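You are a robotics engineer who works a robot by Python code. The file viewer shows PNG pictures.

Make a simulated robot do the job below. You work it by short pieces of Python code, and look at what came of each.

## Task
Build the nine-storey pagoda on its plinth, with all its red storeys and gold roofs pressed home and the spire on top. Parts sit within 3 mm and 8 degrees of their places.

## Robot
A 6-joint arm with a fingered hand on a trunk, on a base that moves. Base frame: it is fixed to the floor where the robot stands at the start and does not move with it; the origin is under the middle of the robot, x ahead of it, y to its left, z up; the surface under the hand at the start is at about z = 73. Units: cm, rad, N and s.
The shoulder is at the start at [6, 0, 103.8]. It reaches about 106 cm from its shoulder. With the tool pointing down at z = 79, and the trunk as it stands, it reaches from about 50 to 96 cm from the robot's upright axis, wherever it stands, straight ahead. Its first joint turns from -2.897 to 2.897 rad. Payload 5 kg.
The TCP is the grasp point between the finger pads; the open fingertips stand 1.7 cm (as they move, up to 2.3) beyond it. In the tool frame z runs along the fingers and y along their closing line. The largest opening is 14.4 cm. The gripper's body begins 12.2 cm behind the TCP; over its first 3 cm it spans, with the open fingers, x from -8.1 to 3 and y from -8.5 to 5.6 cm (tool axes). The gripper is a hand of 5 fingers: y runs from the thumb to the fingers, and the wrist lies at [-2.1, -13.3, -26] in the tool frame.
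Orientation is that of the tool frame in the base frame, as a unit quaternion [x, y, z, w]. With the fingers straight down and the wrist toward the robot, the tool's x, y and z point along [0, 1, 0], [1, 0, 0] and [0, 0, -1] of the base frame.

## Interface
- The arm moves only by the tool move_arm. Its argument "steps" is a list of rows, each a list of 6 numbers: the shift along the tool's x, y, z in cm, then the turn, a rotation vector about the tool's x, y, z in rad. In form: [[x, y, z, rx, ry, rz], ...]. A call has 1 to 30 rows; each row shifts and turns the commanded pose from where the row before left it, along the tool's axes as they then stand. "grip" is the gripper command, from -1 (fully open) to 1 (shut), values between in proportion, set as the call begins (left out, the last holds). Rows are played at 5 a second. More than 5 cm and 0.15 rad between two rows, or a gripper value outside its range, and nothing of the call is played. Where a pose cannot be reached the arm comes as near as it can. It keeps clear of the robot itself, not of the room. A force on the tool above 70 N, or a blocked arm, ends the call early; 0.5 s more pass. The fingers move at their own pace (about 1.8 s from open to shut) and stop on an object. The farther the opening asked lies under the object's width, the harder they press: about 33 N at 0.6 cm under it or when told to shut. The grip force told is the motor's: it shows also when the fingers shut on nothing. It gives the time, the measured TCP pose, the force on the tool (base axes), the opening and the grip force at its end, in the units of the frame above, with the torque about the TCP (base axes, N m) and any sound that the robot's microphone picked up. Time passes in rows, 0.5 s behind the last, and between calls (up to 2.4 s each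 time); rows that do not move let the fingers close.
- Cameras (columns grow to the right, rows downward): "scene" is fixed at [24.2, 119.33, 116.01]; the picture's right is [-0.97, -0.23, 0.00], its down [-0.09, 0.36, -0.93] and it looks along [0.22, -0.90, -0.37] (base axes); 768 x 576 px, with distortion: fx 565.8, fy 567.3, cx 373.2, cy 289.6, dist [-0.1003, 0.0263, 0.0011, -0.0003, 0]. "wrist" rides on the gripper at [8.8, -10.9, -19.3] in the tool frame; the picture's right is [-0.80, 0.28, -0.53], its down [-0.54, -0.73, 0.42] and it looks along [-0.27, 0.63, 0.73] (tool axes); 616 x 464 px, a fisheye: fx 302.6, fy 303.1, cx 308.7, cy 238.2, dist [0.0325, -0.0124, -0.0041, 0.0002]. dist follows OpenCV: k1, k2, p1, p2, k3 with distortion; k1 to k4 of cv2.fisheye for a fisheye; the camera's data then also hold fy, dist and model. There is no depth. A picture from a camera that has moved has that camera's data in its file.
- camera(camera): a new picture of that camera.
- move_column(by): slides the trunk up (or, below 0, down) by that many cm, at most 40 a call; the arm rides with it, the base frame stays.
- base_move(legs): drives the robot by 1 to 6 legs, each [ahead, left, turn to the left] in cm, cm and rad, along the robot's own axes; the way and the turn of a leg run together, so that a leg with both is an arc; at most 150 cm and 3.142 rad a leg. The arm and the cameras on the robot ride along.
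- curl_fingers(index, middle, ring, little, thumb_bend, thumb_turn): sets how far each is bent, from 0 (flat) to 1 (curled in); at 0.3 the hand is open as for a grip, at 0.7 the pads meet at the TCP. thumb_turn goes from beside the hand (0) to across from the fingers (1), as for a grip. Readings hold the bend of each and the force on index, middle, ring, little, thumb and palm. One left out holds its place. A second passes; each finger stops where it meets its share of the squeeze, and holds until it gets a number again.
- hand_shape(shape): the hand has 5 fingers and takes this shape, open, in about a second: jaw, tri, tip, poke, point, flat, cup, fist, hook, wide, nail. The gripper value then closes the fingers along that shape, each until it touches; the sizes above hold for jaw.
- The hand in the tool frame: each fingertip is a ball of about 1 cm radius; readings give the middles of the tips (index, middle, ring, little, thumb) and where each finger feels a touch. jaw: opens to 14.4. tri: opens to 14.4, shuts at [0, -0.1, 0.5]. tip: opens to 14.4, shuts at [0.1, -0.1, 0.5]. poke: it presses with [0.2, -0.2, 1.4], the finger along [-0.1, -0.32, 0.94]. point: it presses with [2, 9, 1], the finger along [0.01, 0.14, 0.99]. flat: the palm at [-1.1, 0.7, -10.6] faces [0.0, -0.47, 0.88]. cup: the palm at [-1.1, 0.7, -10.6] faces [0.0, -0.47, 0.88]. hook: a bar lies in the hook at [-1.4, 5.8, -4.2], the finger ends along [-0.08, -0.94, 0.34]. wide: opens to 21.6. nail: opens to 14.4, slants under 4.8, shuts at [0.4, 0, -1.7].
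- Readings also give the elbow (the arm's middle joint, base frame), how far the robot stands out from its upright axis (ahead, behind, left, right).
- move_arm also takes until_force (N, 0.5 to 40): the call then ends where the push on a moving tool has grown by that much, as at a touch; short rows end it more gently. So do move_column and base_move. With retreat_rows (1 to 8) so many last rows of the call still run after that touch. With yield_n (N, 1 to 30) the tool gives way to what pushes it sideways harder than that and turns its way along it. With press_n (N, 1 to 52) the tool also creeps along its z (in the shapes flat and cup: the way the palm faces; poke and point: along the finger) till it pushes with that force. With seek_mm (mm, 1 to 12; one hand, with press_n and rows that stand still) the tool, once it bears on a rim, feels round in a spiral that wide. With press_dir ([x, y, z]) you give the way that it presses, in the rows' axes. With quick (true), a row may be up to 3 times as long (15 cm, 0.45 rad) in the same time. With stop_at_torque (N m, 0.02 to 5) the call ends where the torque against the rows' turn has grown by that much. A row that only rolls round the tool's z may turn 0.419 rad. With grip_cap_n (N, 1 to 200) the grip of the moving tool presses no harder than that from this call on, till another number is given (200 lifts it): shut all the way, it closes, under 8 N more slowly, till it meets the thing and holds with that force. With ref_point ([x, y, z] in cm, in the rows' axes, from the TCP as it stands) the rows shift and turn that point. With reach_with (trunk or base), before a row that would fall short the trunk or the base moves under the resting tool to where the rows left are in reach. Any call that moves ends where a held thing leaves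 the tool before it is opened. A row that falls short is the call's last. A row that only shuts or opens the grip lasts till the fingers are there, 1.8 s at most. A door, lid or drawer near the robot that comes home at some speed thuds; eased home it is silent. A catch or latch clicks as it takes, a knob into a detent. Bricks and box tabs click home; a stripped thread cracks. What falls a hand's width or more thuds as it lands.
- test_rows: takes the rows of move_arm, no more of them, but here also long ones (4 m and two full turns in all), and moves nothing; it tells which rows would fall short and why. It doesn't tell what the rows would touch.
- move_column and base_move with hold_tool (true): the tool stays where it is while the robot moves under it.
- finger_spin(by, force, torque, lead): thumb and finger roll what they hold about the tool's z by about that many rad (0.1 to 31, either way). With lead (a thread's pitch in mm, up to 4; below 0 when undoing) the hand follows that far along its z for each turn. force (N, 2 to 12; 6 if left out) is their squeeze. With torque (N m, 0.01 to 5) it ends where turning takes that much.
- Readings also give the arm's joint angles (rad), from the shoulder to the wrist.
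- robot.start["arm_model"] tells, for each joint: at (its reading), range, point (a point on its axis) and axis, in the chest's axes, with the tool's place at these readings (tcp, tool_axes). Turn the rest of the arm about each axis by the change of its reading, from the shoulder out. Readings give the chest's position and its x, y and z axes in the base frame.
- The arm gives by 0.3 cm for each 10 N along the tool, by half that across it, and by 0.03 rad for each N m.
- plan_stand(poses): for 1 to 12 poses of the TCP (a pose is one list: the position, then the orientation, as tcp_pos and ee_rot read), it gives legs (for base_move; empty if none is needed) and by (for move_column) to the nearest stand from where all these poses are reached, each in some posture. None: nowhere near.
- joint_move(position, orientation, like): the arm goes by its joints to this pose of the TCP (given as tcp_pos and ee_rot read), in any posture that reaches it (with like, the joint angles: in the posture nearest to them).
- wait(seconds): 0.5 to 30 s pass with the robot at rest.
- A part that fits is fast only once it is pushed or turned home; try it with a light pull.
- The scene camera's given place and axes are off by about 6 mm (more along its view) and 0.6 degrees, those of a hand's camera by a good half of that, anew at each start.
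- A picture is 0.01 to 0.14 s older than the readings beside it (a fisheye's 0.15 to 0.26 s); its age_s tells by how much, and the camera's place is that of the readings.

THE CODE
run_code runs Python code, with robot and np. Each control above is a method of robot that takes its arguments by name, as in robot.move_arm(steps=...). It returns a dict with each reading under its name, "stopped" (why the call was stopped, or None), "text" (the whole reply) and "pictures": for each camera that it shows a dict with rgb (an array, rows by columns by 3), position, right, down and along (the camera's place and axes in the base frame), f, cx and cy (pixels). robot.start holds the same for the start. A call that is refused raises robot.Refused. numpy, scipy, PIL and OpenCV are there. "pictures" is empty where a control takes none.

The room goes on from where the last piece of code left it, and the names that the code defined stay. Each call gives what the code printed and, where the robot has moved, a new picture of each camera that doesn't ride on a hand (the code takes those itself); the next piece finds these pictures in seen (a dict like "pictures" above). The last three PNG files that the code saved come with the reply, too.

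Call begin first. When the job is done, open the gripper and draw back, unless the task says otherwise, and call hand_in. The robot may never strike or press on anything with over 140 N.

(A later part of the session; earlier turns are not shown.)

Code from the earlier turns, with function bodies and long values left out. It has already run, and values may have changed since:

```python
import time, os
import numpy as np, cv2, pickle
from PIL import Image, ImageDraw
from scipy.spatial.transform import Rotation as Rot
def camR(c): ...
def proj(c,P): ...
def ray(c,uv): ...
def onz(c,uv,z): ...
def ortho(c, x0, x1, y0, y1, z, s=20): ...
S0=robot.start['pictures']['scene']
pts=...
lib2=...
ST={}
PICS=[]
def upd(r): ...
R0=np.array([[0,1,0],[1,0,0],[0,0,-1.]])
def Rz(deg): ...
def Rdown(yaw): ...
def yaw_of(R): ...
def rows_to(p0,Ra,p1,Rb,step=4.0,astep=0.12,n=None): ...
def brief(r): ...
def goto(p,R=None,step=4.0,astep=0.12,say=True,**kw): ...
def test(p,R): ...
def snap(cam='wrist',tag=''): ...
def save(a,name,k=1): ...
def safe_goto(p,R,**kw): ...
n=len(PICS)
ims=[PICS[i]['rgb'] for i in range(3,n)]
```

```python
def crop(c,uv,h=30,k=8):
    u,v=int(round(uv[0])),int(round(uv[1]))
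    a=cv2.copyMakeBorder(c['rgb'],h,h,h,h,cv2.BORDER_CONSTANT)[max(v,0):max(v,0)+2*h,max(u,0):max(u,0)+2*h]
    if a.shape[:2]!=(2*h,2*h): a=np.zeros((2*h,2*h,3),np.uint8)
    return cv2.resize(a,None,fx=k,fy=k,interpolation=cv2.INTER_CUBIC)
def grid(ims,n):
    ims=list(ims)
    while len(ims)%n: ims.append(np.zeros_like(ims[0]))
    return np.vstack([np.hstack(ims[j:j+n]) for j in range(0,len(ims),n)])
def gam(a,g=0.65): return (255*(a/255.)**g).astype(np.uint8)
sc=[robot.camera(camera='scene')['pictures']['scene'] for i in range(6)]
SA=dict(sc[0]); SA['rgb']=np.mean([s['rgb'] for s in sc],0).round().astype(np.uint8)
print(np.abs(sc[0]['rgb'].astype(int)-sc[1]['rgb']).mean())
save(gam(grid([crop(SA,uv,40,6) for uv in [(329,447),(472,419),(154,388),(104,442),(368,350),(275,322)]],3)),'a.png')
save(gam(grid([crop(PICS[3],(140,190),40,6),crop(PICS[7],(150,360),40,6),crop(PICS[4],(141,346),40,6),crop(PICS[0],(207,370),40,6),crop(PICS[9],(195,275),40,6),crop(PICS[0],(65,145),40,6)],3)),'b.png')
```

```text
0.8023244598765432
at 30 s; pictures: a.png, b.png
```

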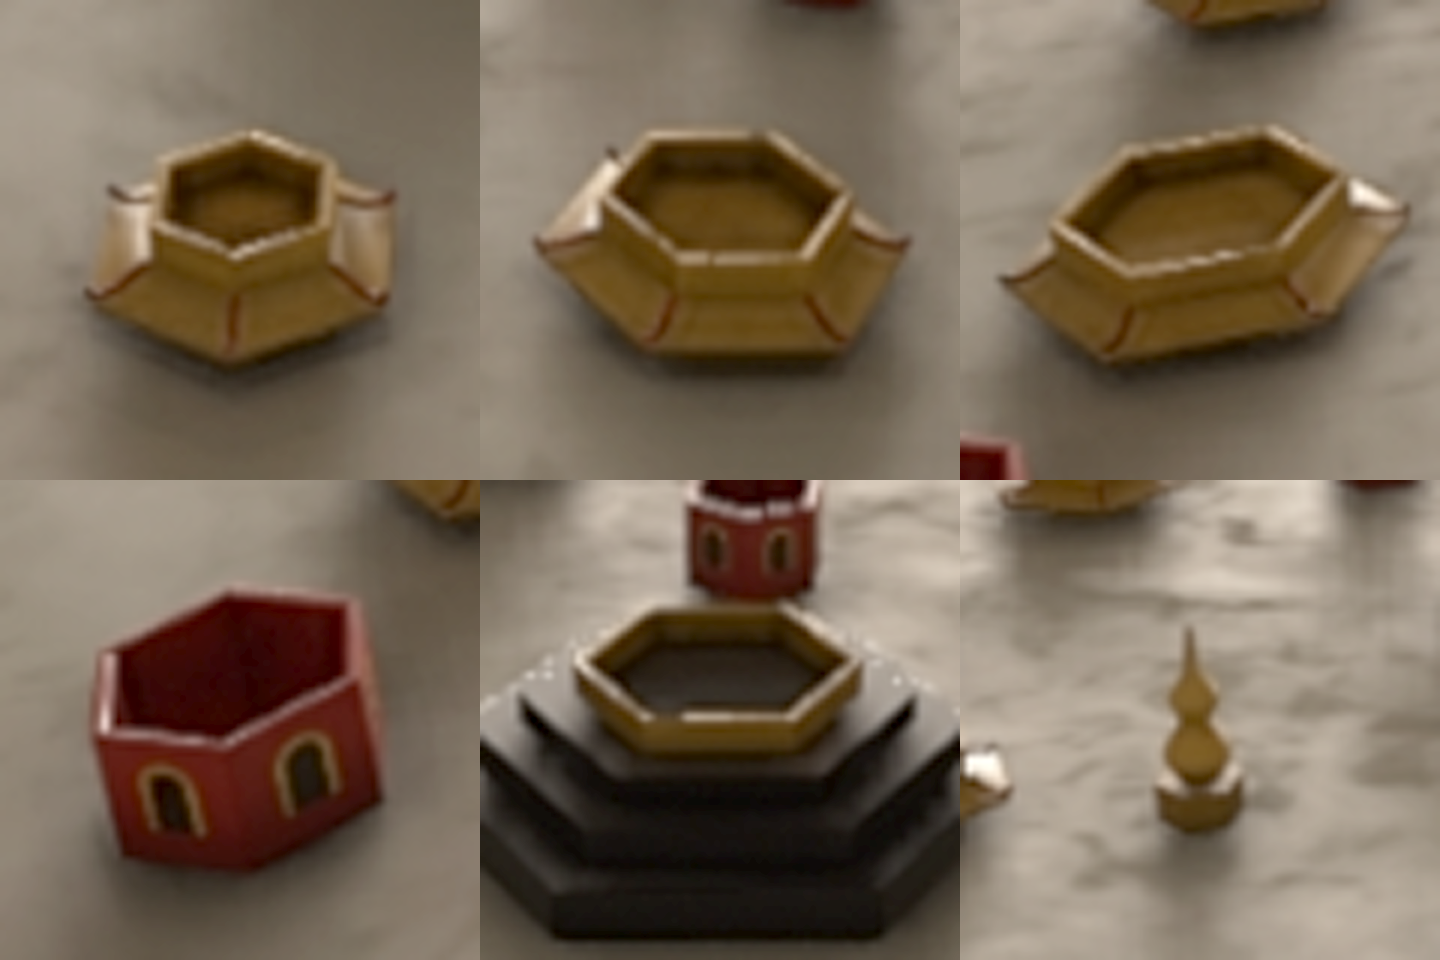

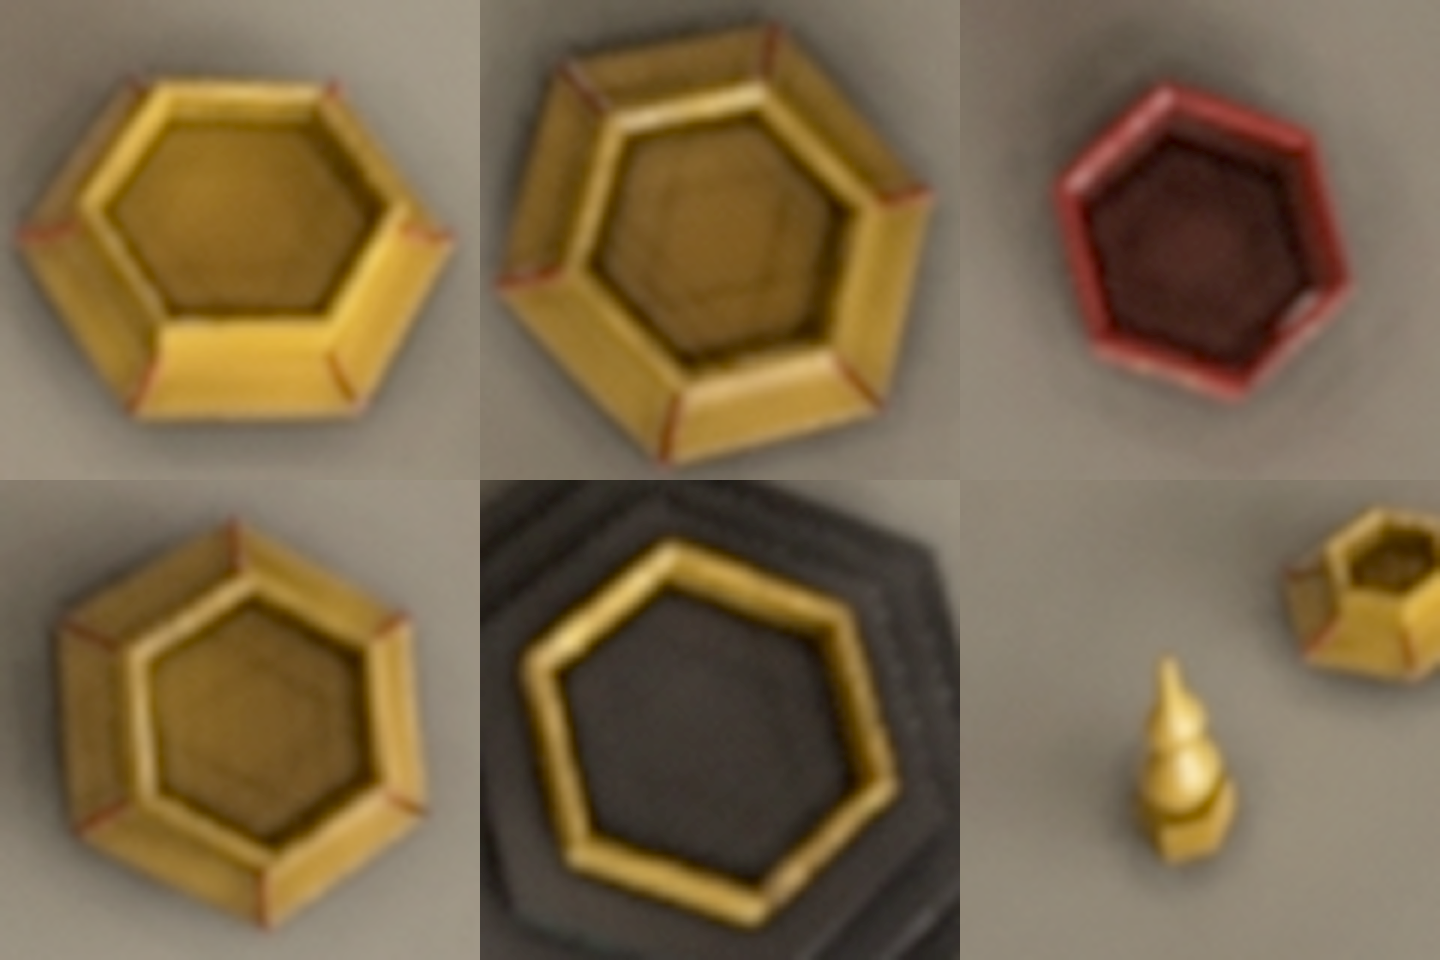

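```python
lib3 = r'''
SS=4
def chroma(rgb,t):
    t=np.array(t,float);t/=np.linalg.norm(t)
    e1=np.array([1,0,0.])-t[0]*t;e1/=np.linalg.norm(e1);e2=np.cross(t,e1)
    return (rgb.astype(np.float32)@np.array([e1,e2]).T.astype(np.float32))
TBL={'fisheye':(122,113,97),'radial':(110,98,82)}
def hexv(a,z,ph=0):
    k=np.radians(30+60*np.arange(6)+ph); r=a/np.cos(np.pi/6)
    return np.c_[r*np.cos(k),r*np.sin(k),np.full(6,z)]   # face normals at 0,60,.. deg
def profile(kind,s):
    # returns outer profile bottom->top, inner apothem, floor z
    if kind=='S': return [(s['a'],0),(s['a'],s['h'])],s['a']-s['t'],0.0
    if kind=='R':
        m=(0.5*(s['ae']+s['a'])-s['cv'],0.5*(s['ze']+s['zc'])-s['cv'])
        return [(s['ae'],s['ze']-0.1),(s['ae'],s['ze']),m,(s['a'],s['zc']),(s['a'],s['h'])],s['a']-s['t'],s['zf']
    if kind=='P': return [(s['a'],s['zf']),(s['a'],s['h'])],s['a']-s['t'],s['zf']
    if kind=='T': return [(s['a'],0),(s['a'],s['h'])],None,None
class View:
    def __init__(s,c,center,rad,mask=None,sig=0.9):
        s.c=c; s.pos=np.array(c['position'],float); d=np.array(center,float)-s.pos; D=np.linalg.norm(d); z=d/D
        x=np.array(c['right'])-z*np.dot(c['right'],z); x/=np.linalg.norm(x); y=np.cross(z,x)
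        s.R=np.array([x,y,z]); s.f=c['f']; s.h=int(np.ceil(s.f*rad/D))+5; n=s.n=2*s.h; s.sig=sig; s.D=D
        g=(np.arange(n)+0.5-s.h)/s.f; X,Y=np.meshgrid(g,g)
        uv=proj(c,s.pos+np.c_[X.ravel(),Y.ravel(),np.ones(n*n)]@s.R).astype(np.float32)
        U=uv[:,0].reshape(n,n);V=uv[:,1].reshape(n,n)
        s.rgb=cv2.remap(c['rgb'],U,V,cv2.INTER_CUBIC)
        s.C=chroma(s.rgb,TBL[c['model']])
        m=np.ones(c['rgb'].shape[:2],np.uint8) if mask is None else mask.astype(np.uint8)
        s.m=cv2.remap(m,U,V,cv2.INTER_NEAREST,borderValue=0).astype(np.float32)
    def pj(s,P):
        X=(P-s.pos)@s.R.T
        return X[:,:2]/X[:,2:]*s.f+s.h
    def labels(s,kind,sh,p,Rm,L=None,base=0):
        N=s.n*SS
        if L is None: L=np.zeros((N,N),np.uint8)
        out,ai,zf=profile(kind,sh)
        def W(a,z): return hexv(a,z)@Rm.T+p
        def Q(P): return np.round((s.pj(P)*SS-0.5)*16).astype(np.int32)
        def fill(img,q,l): cv2.fillConvexPoly(img,q,int(l),cv2.LINE_8,4)
        rings=[W(*o) for o in out]; q=[Q(r) for r in rings]; l=base+1
        for i in range(len(out)-1):
            A,B=rings[i],rings[i+1]
            for k in range(6):
                j=(k+1)%6
                nrm=np.cross(A[j]-A[k],B[k]-A[k])
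                if nrm@(s.pos-A[k])>0: fill(L,np.array([q[i][k],q[i][j],q[i+1][j],q[i+1][k]]),l)
                l+=1
        if ai is None:
            fill(L,q[-1],l); return L
        T=W(ai,out[-1][1]); F=W(ai,zf); qt=Q(T); qf=Q(F)
        for k in range(6):
            j=(k+1)%6; fill(L,np.array([q[-1][k],q[-1][j],qt[j],qt[k]]),l); l+=1
        I=np.zeros_like(L); M=np.zeros_like(L); fill(M,qt,1); I[:]=l; l+=1
        for k in range(6):
            j=(k+1)%6
            nrm=-np.cross(F[j]-F[k],T[k]-F[k])
            if nrm@(s.pos-F[k])>0: fill(I,np.array([qf[k],qf[j],qt[j],qt[k]]),l)
            l+=1
        if (s.pos-T.mean(0))@Rm[:,2]>0: L[M>0]=I[M>0]
        return L
    def down(s,img):
        return cv2.GaussianBlur(cv2.resize(img,(s.n,s.n),interpolation=cv2.INTER_AREA),(0,0),s.sig)
    def colors(s,L,w):
        ids=np.nonzero(np.bincount(L.ravel()))[0]
        A=np.stack([s.down((L==i).astype(np.float32)).ravel() for i in ids],1)
        y=s.C.reshape(-1,2); ww=w.ravel()
        H=A.T@(A*ww[:,None]); g=A.T@(y*ww[:,None])
        mean=(g/np.maximum((A*ww[:,None]).sum(0),1e-6)[:,None])
        fg=ids>0; mu=g[fg].sum(0)/max((A[:,fg]*ww[:,None]).sum(),1e-6)
        pri=np.where(fg[:,None],mu,0); lam=0.7
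        col=np.zeros((256,2),np.float32); col[:]=mu
        col[ids]=np.linalg.solve(H+lam*np.eye(len(ids)),g+lam*pri)
        return col,A,ids
    def lin(s,kind,sh,p,Rm,keys,tilt=False,rob=12.,band=4):
        L=s.labels(kind,sh,p,Rm)
        near=cv2.dilate((s.down((L>0).astype(np.float32))>0.3).astype(np.uint8),cv2.getStructuringElement(cv2.MORPH_ELLIPSE,(2*band+1,2*band+1)))
        w0=s.m*near; w=w0
        for it in range(2):
            col,A,ids=s.colors(L,w)
            M=s.down(col[L]); r=s.C-M
            w=w0/(1+(r**2).sum(2)/rob**2)
        s.M=M; s.w=w; s.L=L
        J=[]; e=0.6*s.D/s.f*0.6
        def im(sh_,p_,R_): return s.down(col[s.labels(kind,sh_,p_,R_)])
        for i in range(3):
            dp=np.eye(3)[i]*e; J.append((im(sh,p+dp,Rm)-im(sh,p-dp,Rm))/(2*e))
        ea=e/sh['a']
        for i in ([2,0,1] if tilt else [2]):
            dR=Rot.from_rotvec(np.eye(3)[i]*ea).as_matrix(); J.append((im(sh,p,dR@Rm)-im(sh,p,dR.T@Rm))/(2*ea))
        for k in keys:
            J.append((im({**sh,k:sh[k]+e},p,Rm)-im({**sh,k:sh[k]-e},p,Rm))/(2*e))
        J=np.stack([j.reshape(-1,2) for j in J],2); ww=w.ravel()
        AW=A*ww[:,None]; Hi=np.linalg.inv(A.T@AW+0.7*np.eye(A.shape[1]))
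        H=0;g=0
        for ch in range(2):
            Jc=J[:,ch]; B=AW.T@Jc
            H=H+Jc.T@(Jc*ww[:,None])-B.T@Hi@B; g=g+Jc.T@(ww*r.reshape(-1,2)[:,ch])
        cost=(w0*np.log1p((r**2).sum(2)/rob**2)).sum()*rob**2; s.rms=np.sqrt(cost/max(w0.sum(),1))
        s.vis=(w0.sum()/max(near.sum(),1))
        return H/ 400.,g/400.,cost
    def show(s,kind,sh,p,Rm,size=300):
        k=size/s.n; im=gam(cv2.resize(s.rgb,(size,size),interpolation=cv2.INTER_CUBIC),0.75)
        im[cv2.resize(s.m,(size,size),interpolation=cv2.INTER_NEAREST)<0.5]//=2
        out,ai,zf=profile(kind,sh)
        for a,z in [out[0],out[-1]]+([(ai,out[-1][1])] if ai else []):
            q=s.pj(hexv(a,z)@Rm.T+p)*k-0.5
            cv2.polylines(im,[np.round(q*16).astype(np.int32)],True,(0,255,255),1,cv2.LINE_AA,4)
        return im
def gam(a,g=0.65): return (255*(a/255.)**g).astype(np.uint8)
'''
open('lib3.py','w').write(lib3); exec(lib3)
print(PICS[3]['rgb'][280:300,100:130].mean((0,1)),PICS[7]['rgb'][280:300,100:130].mean((0,1)),SA['rgb'][410:440,370:420].mean((0,1)),SA['rgb'][240:260,300:420].mean((0,1)),os.cpu_count())
HM=np.ones((464,616),np.uint8)
poly=np.array([(306,222),(318,198),(345,182),(382,160),(402,148),(440,152),(530,205),(616,255),(616,464),(545,464),(535,420),(490,402),(455,335),(445,322),(360,382),(315,408),(272,420),(254,416),(248,395),(266,358),(305,340),(320,315),(328,280),(345,258),(326,245),(310,236)])
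cv2.fillPoly(HM,[poly],0)
yy,xx=np.mgrid[:464,:616]; HM[np.hypot(xx-308.7,yy-238.2)>335]=0
a=PICS[4]['rgb'].copy(); a[HM==0]//=2; save(a,'a.png')
# ortho mosaics for a first look
names=list(pts)
P0={k:onz(S0,v,73.5)[0] for k,v in pts.items()}
def bestview(P):
    sc=[]
    for c in PICS:
        uv=proj(c,P)[0]; 
        if not(25<uv[0]<590 and 25<uv[1]<440): continue
        if HM[int(uv[1])-22:int(uv[1])+22,int(uv[0])-22:int(uv[0])+22].min()==0: continue
        sc.append((np.linalg.norm(c['position'][:2]-P[:2]),c['id']))
    return sorted(sc)
ims=[]
for k in names:
    b=bestview(P0[k]); c=PICS[b[0][1]]
    z=77.5 if k=='plinth' else (76.3 if k[0]=='S' else 75)
    im=gam(ortho(c,P0[k][0]-7,P0[k][0]+7,P0[k][1]-7,P0[k][1]+7,z,20))[:280,:280].copy()
    cv2.putText(im,'%s v%d n%d'%(k,b[0][1],len(b)),(3,14),0,0.5,(255,255,255)); ims.append(im)
save(grid(ims,5),'b.png')
```

```text
[119.105      107.68333333  88.56      ] [87.96666667 78.24       62.32666667] [97.25866667 85.758      69.72933333] [204.75583333 188.99416667 168.4725    ] 2
at 30 s; pictures: a.png, b.png
```

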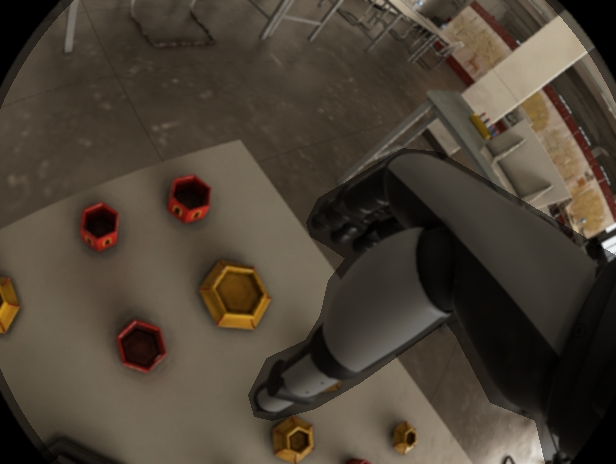

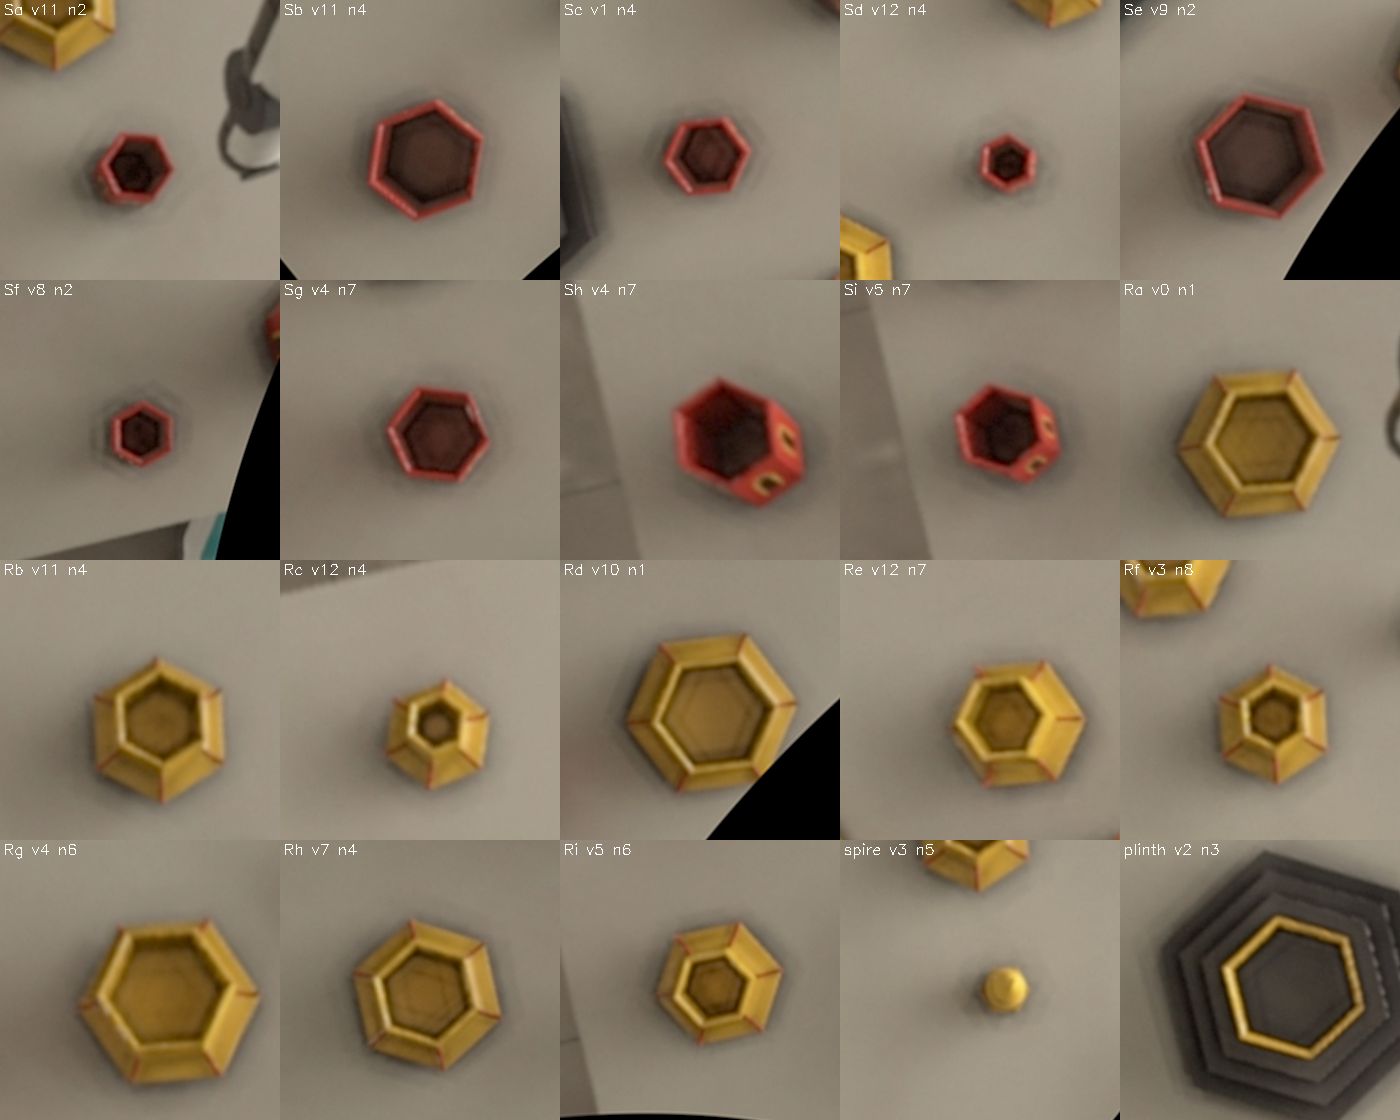

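```python
init={'Sa':(137,168,-92,1.63),'Sb':(146,160,-10,2.63),'Sc':(148,156,-84.5,1.83),'Sd':(168,164,0,1.23),'Se':(141,156,-101.5,2.83),'Sf':(142,154,2,1.43),'Sg':(158,154,-96.7,2.23),'Sh':(164,149,4,2.43),'Si':(156,143,10,2.03),
'Ra':(140,163,-86.4,3.5),'Rb':(160,168,2,3.1),'Rc':(158,169,-10,2.3),'Rd':(152,153,-84.6,3.7),'Re':(176,163,-86,2.9),'Rf':(153,163,2,2.5),'Rg':(169,160,-85.6,3.9),'Rh':(147,155,10.5,3.3),'Ri':(159,143,-79,2.7),'plinth':(173,147,11,3.2)}
ZT=73.0
PT={}
for k,(u,v,an,a) in init.items():
    p=np.array([P0[k][0]+(140-v)/20,P0[k][1]+(140-u)/20,ZT])
    if k[0]=='S': kind='S'; sh=dict(a=a,h=3.4,t=0.3)
    elif k[0]=='R': kind='R'; sh=dict(ae=a-0.1,a=a-0.95,h=2.2,t=0.3,ze=0.5,zc=1.4,zf=1.4,cv=0.08)
    else: kind='P'; sh=dict(a=a,h=4.5,zf=3.6,t=0.3)
    PT[k]=dict(kind=kind,p=p,yaw=(an-30)%60,sh=sh)
KEYS={'S':['a','h','t'],'R':['a','h','t','ae','ze','zc','zf','cv'],'P':['a','h','t','zf'],'T':['a','h']}
def mkview(c,k,mask=HM):
    q=PT[k]; sh=q['sh']; ctr=q['p']+[0,0,sh['h']/2 if q['kind']!='P' else sh['h']-0.4]
    if np.dot(ctr-c['position'],c['along'])<3: return None
    uv=proj(c,ctr)[0]; H_,W_=c['rgb'].shape[:2]
    if not(5<uv[0]<W_-5 and 5<uv[1]<H_-5): return None
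    if mask is not None and not mask[int(uv[1]),int(uv[0])]: return None
    rad=np.hypot(sh.get('ae',sh['a'])*1.155,sh['h']/2 if q['kind']!='P' else 0.5)+0.7
    return View(c,ctr,rad,mask,sig=0.9 if c['model']=='fisheye' else 0.8)
def fit_one(v,kind,sh,p,Rm,n=6,keys=[],prior=(1,1,1,0.3),tilt=False,kprior=0.3):
    p=p.copy(); sh=dict(sh); p0=p.copy(); sh0=dict(sh); acc=np.zeros(3 if tilt else 1)
    for it in range(n):
        H,g,cost=v.lin(kind,sh,p,Rm,keys,tilt=tilt,rob=30 if it<n-2 else 15)
        pr=np.array(list(prior)+[kprior]*len(keys),float); x=np.r_[p-p0,acc,[sh[k]-sh0[k] for k in keys]]
        d=np.linalg.solve(H+np.diag(1/pr**2),g-x/pr**2)
        p+=d[:3]; na=len(acc); acc+=d[3:3+na]
        Rm=Rot.from_rotvec([d[4],d[5],d[3]] if tilt else [0,0,d[3]]).as_matrix()@Rm
        for i,k in enumerate(keys): sh[k]+=d[3+na+i]
    return p,Rm,sh,H
t=time.time(); ims=[]
for k in ['Se','Sh','Sd','Rg','Ri','plinth']:
    for i in [b[1] for b in bestview(P0[k])][:3:2]+[-1]:
        c=PICS[i] if i>=0 else SA
        v=mkview(c,k,HM if i>=0 else None); q=PT[k]
        p,Rm,sh,H=fit_one(v,q['kind'],q['sh'],q['p'],Rz(q['yaw']),n=8,keys=KEYS[q['kind']],prior=(1,1,0.1,0.3))
        print(k,i,(p-q['p']).round(2),round(np.degrees(np.arctan2(Rm[1,0],Rm[0,0])),1),{a:round(b,2) for a,b in sh.items()},round(v.rms,1))
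        ims.append(v.show(q['kind'],sh,p,Rm,240))
print(time.time()-t); save(grid(ims,6),'a.png')
```

```text
Se 9 [ 0.   -0.03  0.01] 46.0 {'a': np.float64(2.91), 'h': np.float64(3.22), 't': np.float64(0.44)} 2.6
Se -1 [ 0.35 -0.59  0.04] 39.7 {'a': np.float64(3.41), 'h': np.float64(3.18), 't': np.float64(1.26)} 6.8
Sh 4 [ 0.1   0.33 -0.03] 35.9 {'a': np.float64(2.62), 'h': np.float64(2.45), 't': np.float64(0.53)} 6.4
Sh 3 [ 0.05  0.47 -0.02] 35.5 {'a': np.float64(2.61), 'h': np.float64(2.52), 't': np.float64(0.59)} 8.0
Sh -1 [ 0.89  0.33 -0.  ] 35.9 {'a': np.float64(2.56), 'h': np.float64(2.96), 't': np.float64(0.37)} 5.4
Sd 12 [ 0.11  0.03 -0.01] 25.3 {'a': np.float64(1.33), 'h': np.float64(3.25), 't': np.float64(0.45)} 3.1
Sd 1 [0.46 0.62 0.  ] 24.3 {'a': np.float64(1.34), 'h': np.float64(2.29), 't': np.float64(0.46)} 3.6
Sd -1 [ 0.75  0.63 -0.  ] 49.4 {'a': np.float64(1.71), 'h': np.float64(3.27), 't': np.float64(0.43)} 4.7
Rg 4 [ 0.21 -0.01  0.05] 4.5 {'ae': np.float64(4.03), 'a': np.float64(3.08), 'h': np.float64(2.5), 't': np.float64(0.49), 'ze': np.float64(1.38), 'zc': np.float64(0.98), 'zf': np.float64(0.86), 'cv': np.float64(-0.25)} 4.5
Rg 2 [0.18 0.21 0.03] 4.2 {'ae': np.float64(4.11), 'a': np.float64(3.22), 'h': np.float64(2.29), 't': np.float64(0.58), 'ze': np.float64(1.1), 'zc': np.float64(1.02), 'zf': np.float64(0.97), 'cv': np.float64(-0.09)} 4.2
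Rg -1 [0.46 0.41 0.02] 10.1 {'ae': np.float64(4.6), 'a': np.float64(3.38), 'h': np.float64(2.35), 't': np.float64(0.34), 'ze': np.float64(0.71), 'zc': np.float64(1.62), 'zf': np.float64(1.06), 'cv': np.float64(0.82)} 4.3
Ri 5 [-0.13  0.12 -0.  ] 12.3 {'ae': np.float64(2.85), 'a': np.float64(1.9), 'h': np.float64(2.18), 't': np.float64(0.46), 'ze': np.float64(1.37), 'zc': np.float64(0.94), 'zf': np.float64(0.95), 'cv': np.float64(-0.22)} 4.4
Ri 7 [-0.71  0.33 -0.02] 12.7 {'ae': np.float64(2.86), 'a': np.float64(1.75), 'h': np.float64(2.22), 't': np.float64(0.3), 'ze': np.float64(1.05), 'zc': np.float64(1.11), 'zf': np.float64(1.27), 'cv': np.float64(-0.19)} 4.3
Ri -1 [ 0.37 -0.01 -0.  ] 13.1 {'ae': np.float64(2.93), 'a': np.float64(1.73), 'h': np.float64(2.0), 't': np.float64(0.38), 'ze': np.float64(0.3), 'zc': np.float64(1.64), 'zf': np.float64(1.64), 'cv': np.float64(0.07)} 3.7
plinth 2 [-0.03 -0.03  0.02] 43.6 {'a': np.float64(3.23), 'h': np.float64(4.48), 'zf': np.float64(3.74), 't': np.float64(0.48)} 2.6
plinth 10 [ 0.   -0.23 -0.04] 43.4 {'a': np.float64(3.19), 'h': np.float64(4.65), 'zf': np.float64(3.12), 't': np.float64(0.29)} 3.3
plinth -1 [ 0.15 -0.27 -0.02] 41.9 {'a': np.float64(3.96), 'h': np.float64(4.6), 'zf': np.float64(3.28), 't': np.float64(0.91)} 6.0
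15.37647819519043
at 30 s; pictures: a.png
```

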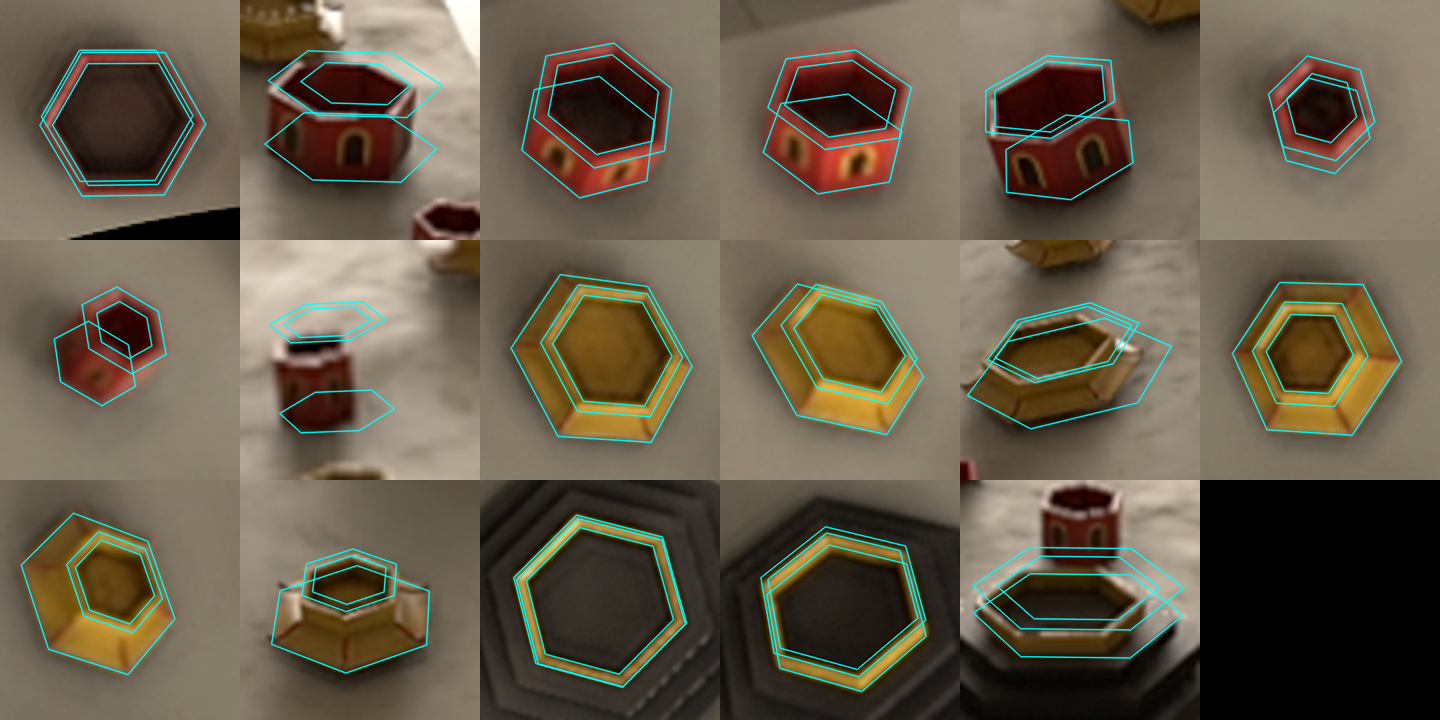

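```python
lib4=r'''
def skew(v): return np.array([[0,-v[2],v[1]],[v[2],0,-v[0]],[-v[1],v[0],0]])
MOUNT=np.zeros(6)   # tool frame: translation, rotation (about camera)
SCN=np.zeros(6)
def corr(c,dv=None,mount=None):
    o=dict(c); R=camR(c); U,_,Vt=np.linalg.svd(R); R=U@Vt; pos=np.array(c['position'],float)
    if c['model']=='fisheye':
        m=MOUNT if mount is None else mount
        Rt=R.T@RCT      # tool axes from the camera's own (finer) data
        pos=pos+Rt@m[:3]; R=R@Rot.from_rotvec(Rt@m[3:]).as_matrix().T; o['Rt']=Rt
    else:
        pos=pos+SCN[:3]; R=R@Rot.from_rotvec(SCN[3:]).as_matrix().T
    if dv is not None:
        pos=pos+dv[:3]; R=R@Rot.from_rotvec(dv[3:]).as_matrix().T
    o['position']=pos; o['right'],o['down'],o['along']=R
    return o
'''
open('lib4.py','w').write(lib4); exec(lib4)
Ms=[camR(c)@c['Rt'] for c in PICS]; RCT=Rot.from_matrix(Ms).mean().as_matrix()
print(RCT, np.array([c['Rt'].T@(c['position']-c['tcp']) for c in PICS]).round(2))
for k,q in PT.items():
    if q['kind']=='S': q['sh'].update(h=2.8,a=q['sh']['a']+0.08,t=0.4)
    if q['kind']=='R': q['sh'].update(ae=q['sh']['ae']+0.2,a=q['sh']['ae']-0.8,t=0.4,ze=0.7,zc=1.5,zf=1.3,cv=0.08)
DV={c['id']:np.zeros(6) for c in PICS}
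SHARED=[('R',k) for k in ['h','t','ze','zc','zf','cv']]+[('S','t')]
def bundle(pics,its=3,rob=20,sv=(0.08,0.002),sig=None,scene=None,parts=None):
    global MOUNT,ZT,SCN
    parts=parts or list(PT)
    idx={};n=0
    def ix(key,m=1):
        nonlocal n
        if key not in idx: idx[key]=np.arange(n,n+m); n+=m
        return idx[key]
    ix('mount',6);ix('zt');ix('scn',6)
    for c in pics: ix(('v',c['id']),6)
    def skey(k,a): return (PT[k]['kind'],a) if (PT[k]['kind'],a) in SHARED else (k,a)
    for k in parts:
        ix((k,'pose'),3)
        for a in KEYS[PT[k]['kind']]: ix(skey(k,a))
    for it in range(its):
        HH=np.zeros((n,n));gg=np.zeros(n);tot=0;cnt=0;log=[]
        for c0 in list(pics)+([scene] if scene is not None else []):
            w=c0['model']=='fisheye'
            c=corr(c0,DV[c0['id']] if w else None)
            for k in parts:
                q=PT[k]; v=mkview(c,k,c0.get('mask',HM) if w else None)
                if v is None or v.D>(52 if w else 130): continue
                keys=KEYS[q['kind']]
                H,g,cost=v.lin(q['kind'],q['sh'],q['p'],Rz(q['yaw']),keys,rob=rob)
                if v.vis<0.75: continue
                A=np.zeros((4+len(keys),n)); pi=ix((k,'pose'))
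                A[0,pi[0]]=1;A[1,pi[1]]=1;A[3,pi[2]]=1;A[2,ix('zt')]=1
                B=np.zeros((4,6)); B[:3,:3]=-np.eye(3); B[:3,3:]=skew(q['p']+[0,0,q['sh']['h']*0.6]-c['position']); B[3,5]=-1
                if w:
                    A[:4,ix(('v',c0['id']))]=B; T=np.zeros((6,6));T[:3,:3]=T[3:,3:]=c['Rt']; A[:4,ix('mount')]=B@T
                else: A[:4,ix('scn')]=B
                for i,a in enumerate(keys): A[4+i,ix(skey(k,a))]=1
                HH+=A.T@H@A; gg+=A.T@g; tot+=v.rms; cnt+=1
        def pri(key,x,s):
            i=idx[key]; s=np.broadcast_to(s,len(i)); HH[i,i]+=1/s**2; gg[i]-=x/s**2
        pri('mount',MOUNT,np.array([.3]*3+[.006]*3)); pri('scn',SCN,np.array([.6]*3+[.01]*3))
        for c in pics: pri(('v',c['id']),DV[c['id']],np.array([sv[0]]*3+[sv[1]]*3))
        HH+=np.eye(n)*4
        d=np.linalg.solve(HH,gg)
        MOUNT=MOUNT+d[idx['mount']]; ZT+=d[idx['zt']][0]; SCN=SCN+d[idx['scn']]
        for c in pics: DV[c['id']]=DV[c['id']]+d[idx[('v',c['id'])]]
        for k in parts:
            q=PT[k]; x=d[idx[(k,'pose')]]; q['p']=np.array([q['p'][0]+x[0],q['p'][1]+x[1],ZT]); q['yaw']+=np.degrees(x[2])
            for a in KEYS[q['kind']]: q['sh'][a]=float(q['sh'][a]+d[idx[skey(k,a)]][0])
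        print(it,cnt,round(tot/cnt,2),'ZT %.2f'%ZT,MOUNT.round(4),'maxd',np.abs(d).max().round(3))
    return np.sqrt(np.diag(np.linalg.inv(HH))),idx
t=time.time(); sd,idx=bundle(PICS,its=4,rob=40); print(time.time()-t)
```

```text
[[-0.79653262  0.28391639 -0.53378578]
 [-0.54229663 -0.72584263  0.42316289]
 [-0.2673016   0.62653328  0.73212424]] [[  8.74 -10.99 -19.18]
 [  8.91 -10.85 -19.25]
 [  8.71 -10.95 -19.2 ]
 [  8.8  -11.06 -19.16]
 [  8.8  -11.   -19.14]
 [  8.64 -10.96 -19.31]
 [  8.78 -11.03 -19.28]
 [  8.83 -10.9  -18.99]
 [  8.59 -11.13 -19.11]
 [  8.72 -11.02 -19.26]
 [  8.87 -10.92 -19.1 ]
 [  8.78 -10.95 -19.34]
 [  8.59 -11.08 -19.3 ]]
0 74 9.26 ZT 73.16 [-0.0059  0.0087  0.042   0.0005  0.001   0.0032] maxd 0.575
1 74 7.41 ZT 73.28 [-4.940e-02 -1.096e-01  4.440e-02 -1.000e-04  1.800e-03  5.400e-03] maxd 0.435
2 74 6.13 ZT 73.32 [-9.420e-02 -2.414e-01  3.130e-02 -1.000e-04  1.900e-03  7.500e-03] maxd 0.224
3 74 5.35 ZT 73.35 [-1.29e-01 -3.42e-01  2.96e-02  3.00e-04  9.00e-04  9.10e-03] maxd 0.161
31.76530361175537
at 30 s; pictures: none, as the robot has not moved
```

```python
sd,idx=bundle(PICS,its=8,rob=20)
def table():
    for k,q in sorted(PT.items(),key=lambda kv:(kv[1]['kind'],-kv[1]['sh']['a'])): print(k,q['p'].round(2),'%.1f'%q['yaw'],' '.join('%s=%.2f'%kv for kv in q['sh'].items()))
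table()
for c in PICS:
    dR=Rot.from_matrix(c['Rt']@RCT.T@camR(c)).as_rotvec()
    nom=c['tcp']+c['Rt']@np.array([8.75,-10.99,-19.2])-c['position']
    print(c['id'],DV[c['id']][:3].round(2),(DV[c['id']][3:]*1000).round(1),'| tcp-based minus cam',nom.round(2),(dR*1000).round(1))
print(sd[idx['mount']],sd[idx['zt']])
```

```text
0 75 4.68 ZT 73.35 [-0.1662 -0.3996  0.0243  0.0009  0.0004  0.0095] maxd 0.162
1 75 4.58 ZT 73.36 [-2.010e-01 -4.249e-01  2.360e-02  1.100e-03  3.000e-04  1.000e-02] maxd 0.124
2 76 4.48 ZT 73.35 [-0.2287 -0.406   0.0181  0.0017  0.      0.01  ] maxd 0.16
3 76 4.44 ZT 73.35 [-2.449e-01 -3.542e-01  1.450e-02  2.400e-03 -3.000e-04  1.000e-02] maxd 0.115
4 76 4.41 ZT 73.34 [-0.2651 -0.3239  0.0119  0.0027 -0.0005  0.0103] maxd 0.082
5 76 4.39 ZT 73.34 [-0.2644 -0.3476  0.0137  0.0022 -0.001   0.0104] maxd 0.038
6 76 4.38 ZT 73.33 [-0.2683 -0.3298  0.0122  0.0021 -0.0008  0.0106] maxd 0.042
7 76 4.37 ZT 73.33 [-0.2663 -0.3253  0.0126  0.002  -0.001   0.0107] maxd 0.032
plinth [42.12 43.74 73.33] 42.9 a=3.21 h=4.18 zf=2.70 t=0.32
Rg [69.32 58.93 73.33] 3.9 ae=4.13 a=3.09 h=1.58 t=0.43 ze=0.37 zc=-0.03 zf=-0.06 cv=-0.29
Rd [33.86 20.86 73.33] 6.3 ae=3.94 a=2.65 h=1.58 t=0.43 ze=0.37 zc=-0.03 zf=-0.06 cv=-0.29
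Ra [49.1   5.05 73.33] 3.5 ae=3.72 a=2.63 h=1.58 t=0.43 ze=0.37 zc=-0.03 zf=-0.06 cv=-0.29
Rb [72.66 15.58 73.33] 32.1 ae=3.33 a=2.28 h=1.58 t=0.43 ze=0.37 zc=-0.03 zf=-0.06 cv=-0.29
Rh [25.4  56.69 73.33] 42.1 ae=3.57 a=2.27 h=1.58 t=0.43 ze=0.37 zc=-0.03 zf=-0.06 cv=-0.29
Re [76.48 45.42 73.33] 4.3 ae=3.12 a=2.08 h=1.58 t=0.43 ze=0.37 zc=-0.03 zf=-0.06 cv=-0.29
Ri [41.6  65.97 73.33] 11.5 ae=2.93 a=1.89 h=1.58 t=0.43 ze=0.37 zc=-0.03 zf=-0.06 cv=-0.29
Rf [67.58 39.94 73.33] 33.0 ae=2.72 a=1.69 h=1.58 t=0.43 ze=0.37 zc=-0.03 zf=-0.06 cv=-0.29
Rc [83.49 28.06 73.33] 21.0 ae=2.53 a=1.47 h=1.58 t=0.43 ze=0.37 zc=-0.03 zf=-0.06 cv=-0.29
Se [29.03 32.98 73.33] 45.7 a=3.00 h=2.11 t=0.49
Sb [54.42 21.76 73.33] 19.8 a=2.76 h=2.46 t=0.49
Sh [67.74 72.46 73.33] 35.0 a=2.55 h=2.50 t=0.49
Sg [56.38 57.08 73.33] 52.3 a=2.37 h=2.38 t=0.49
Si [55.95 71.11 73.33] 41.5 a=2.17 h=2.30 t=0.49
Sc [44.19 30.03 73.33] 5.0 a=1.97 h=2.15 t=0.49
Sa [63.31 11.49 73.33] 53.0 a=1.75 h=2.17 t=0.49
Sf [23.67 43.26 73.33] 29.3 a=1.57 h=2.02 t=0.49
Sd [73.16 30.74 73.33] 23.0 a=1.36 h=2.08 t=0.49
0 [-0.04 -0.16  0.21] [-1.2  2.4 -2. ] | tcp-based minus cam [-0.    0.01  0.02] [1.6 1.1 0.5]
1 [-0.05 -0.01 -0.05] [0.5 1.2 1. ] | tcp-based minus cam [-0.08 -0.2  -0.05] [-1.1 -0.3  0.7]
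2 [ 0.07  0.21 -0.16] [-7.  -0.5 -0.3] | tcp-based minus cam [-0.05  0.01  0.  ] [-0.2 -1.9 -0.1]
3 [-0.01 -0.    0.03] [-0.3  0.7  0. ] | tcp-based minus cam [ 0.09 -0.01  0.04] [-0.6  3.2 -1.4]
4 [-0.03 -0.02  0.05] [ 1.1  0.4 -0.4] | tcp-based minus cam [ 0.04 -0.03  0.06] [ 3.2 -1.   1.9]
5 [-0.05 -0.1   0.05] [-1.4  0.6 -0.9] | tcp-based minus cam [-0.1   0.05 -0.11] [-2.8 -0.4  0.6]
6 [ 0.07  0.04 -0.13] [ 0.3 -1.6 -0.1] | tcp-based minus cam [ 0.05  0.01 -0.08] [ 0.4 -0.8  1. ]
7 [-0.01 -0.11  0.06] [-0.7 -2.4 -0.1] | tcp-based minus cam [ 0.02 -0.12  0.21] [1.6 0.9 1. ]
8 [ 0.04  0.06 -0.03] [ 1.8 -1.3 -1.1] | tcp-based minus cam [-0.01  0.21  0.09] [-1.8  0.2 -1.6]
9 [ 0.02 -0.04 -0.05] [ 2.8 -1.  -1. ] | tcp-based minus cam [ 0.01  0.05 -0.06] [-0.6 -1.3 -0.3]
10 [-0.01 -0.02  0.04] [ 4.2 -1.   1.1] | tcp-based minus cam [-0.02 -0.14  0.1 ] [3.1 2.9 0.1]
11 [-0.    0.01 -0.01] [ 1.1 -0.   2.1] | tcp-based minus cam [-0.03 -0.03 -0.14] [-0.4 -1.4 -0.9]
12 [-0.01  0.13 -0.02] [1.9 0.6 0.3] | tcp-based minus cam [ 0.04  0.18 -0.1 ] [-1.4 -1.4 -1.3]
[0.0837035  0.07890504 0.22862028 0.00099676 0.00079199 0.0015273 ] [0.22978681]
at 30 s; pictures: none, as the robot has not moved
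```

```python
ims=[]
for k,i in [('Sh',4),('Sg',4),('Sb',0),('Rg',4),('Rh',7)]:
    c=corr(PICS[i],DV[i]); v=mkview(c,k); q=PT[k]; out=[]
    for sg in (0.7,1.0,1.3,1.6,2.0):
        v.sig=sg
        sh0=dict(q['sh'])
        if k[0]=='R': sh0.update(h=2.0,ze=0.4,zc=1.3,zf=1.2,cv=0.05,a=sh0['ae']-1.2)
        p,Rm,sh,H=fit_one(v,q['kind'],sh0,q['p'],Rz(q['yaw']),n=6,keys=['a','h','t']+(['ae'] if k[0]=='R' else []),prior=(1,1,0.02,0.3))
        print(k,sg,round(v.rms,2),' '.join('%s=%.2f'%kv for kv in sh.items()))
    def vis(C): return cv2.resize(np.clip(np.dstack([C[...,0]*2+40,-C[...,1]*2+100,C[...,1]*0+60]),0,255).astype(np.uint8),(280,280),interpolation=cv2.INTER_NEAREST)
    ims+=[cv2.resize(v.rgb,(280,280),interpolation=cv2.INTER_NEAREST),vis(v.C),vis(v.M)]
save(np.hstack([np.vstack(ims[i:i+3]) for i in range(0,15,3)]),'a.png')
print(PICS[4]['rgb'][346,110:130].T)
```

```text
Sh 0.7 6.87 a=2.60 h=2.41 t=0.56
Sh 1.0 6.2 a=2.59 h=2.41 t=0.54
Sh 1.3 5.71 a=2.57 h=2.45 t=0.50
Sh 1.6 5.48 a=2.56 h=2.44 t=0.48
Sh 2.0 5.65 a=2.56 h=2.43 t=0.47
Sg 0.7 3.09 a=2.34 h=2.46 t=0.44
Sg 1.0 2.69 a=2.35 h=2.19 t=0.42
Sg 1.3 2.64 a=2.32 h=2.36 t=0.39
Sg 1.6 2.8 a=2.30 h=2.59 t=0.37
Sg 2.0 3.3 a=2.33 h=2.53 t=0.44
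Sb 0.7 4.76 a=2.84 h=2.10 t=0.56
Sb 1.0 4.25 a=2.80 h=2.19 t=0.52
Sb 1.3 3.97 a=2.76 h=2.36 t=0.46
Sb 1.6 3.95 a=2.77 h=2.20 t=0.45
Sb 2.0 4.33 a=2.75 h=2.22 t=0.43
Rg 0.7 5.06 ae=4.08 a=2.86 h=2.09 t=0.46 ze=0.40 zc=1.30 zf=1.20 cv=0.05
Rg 1.0 4.37 ae=4.07 a=2.84 h=2.14 t=0.52 ze=0.40 zc=1.30 zf=1.20 cv=0.05
Rg 1.3 4.05 ae=4.07 a=2.84 h=2.11 t=0.53 ze=0.40 zc=1.30 zf=1.20 cv=0.05
Rg 1.6 3.93 ae=4.07 a=2.85 h=2.11 t=0.52 ze=0.40 zc=1.30 zf=1.20 cv=0.05
Rg 2.0 3.98 ae=4.04 a=2.87 h=2.17 t=0.52 ze=0.40 zc=1.30 zf=1.20 cv=0.05
Rh 0.7 4.89 ae=3.48 a=2.20 h=2.47 t=0.31 ze=0.40 zc=1.30 zf=1.20 cv=0.05
Rh 1.0 4.27 ae=3.48 a=2.13 h=2.79 t=0.33 ze=0.40 zc=1.30 zf=1.20 cv=0.05
Rh 1.3 4.04 ae=3.49 a=2.09 h=2.88 t=0.31 ze=0.40 zc=1.30 zf=1.20 cv=0.05
Rh 1.6 4.06 ae=3.49 a=2.08 h=2.86 t=0.31 ze=0.40 zc=1.30 zf=1.20 cv=0.05
Rh 2.0 4.35 ae=3.49 a=2.07 h=2.96 t=0.30 ze=0.40 zc=1.30 zf=1.20 cv=0.05
[[81 77 71 67 66 61 59 63 72 85 88 73 47 32 30 32 33 29 26 25]
 [70 66 62 58 56 51 45 39 31 28 24 16  7  5  9 11 12  9  8  7]
 [56 54 50 46 46 41 37 31 23 21 18 12  3  2  6  8  9  6  5  4]]
at 30 s; pictures: a.png
```

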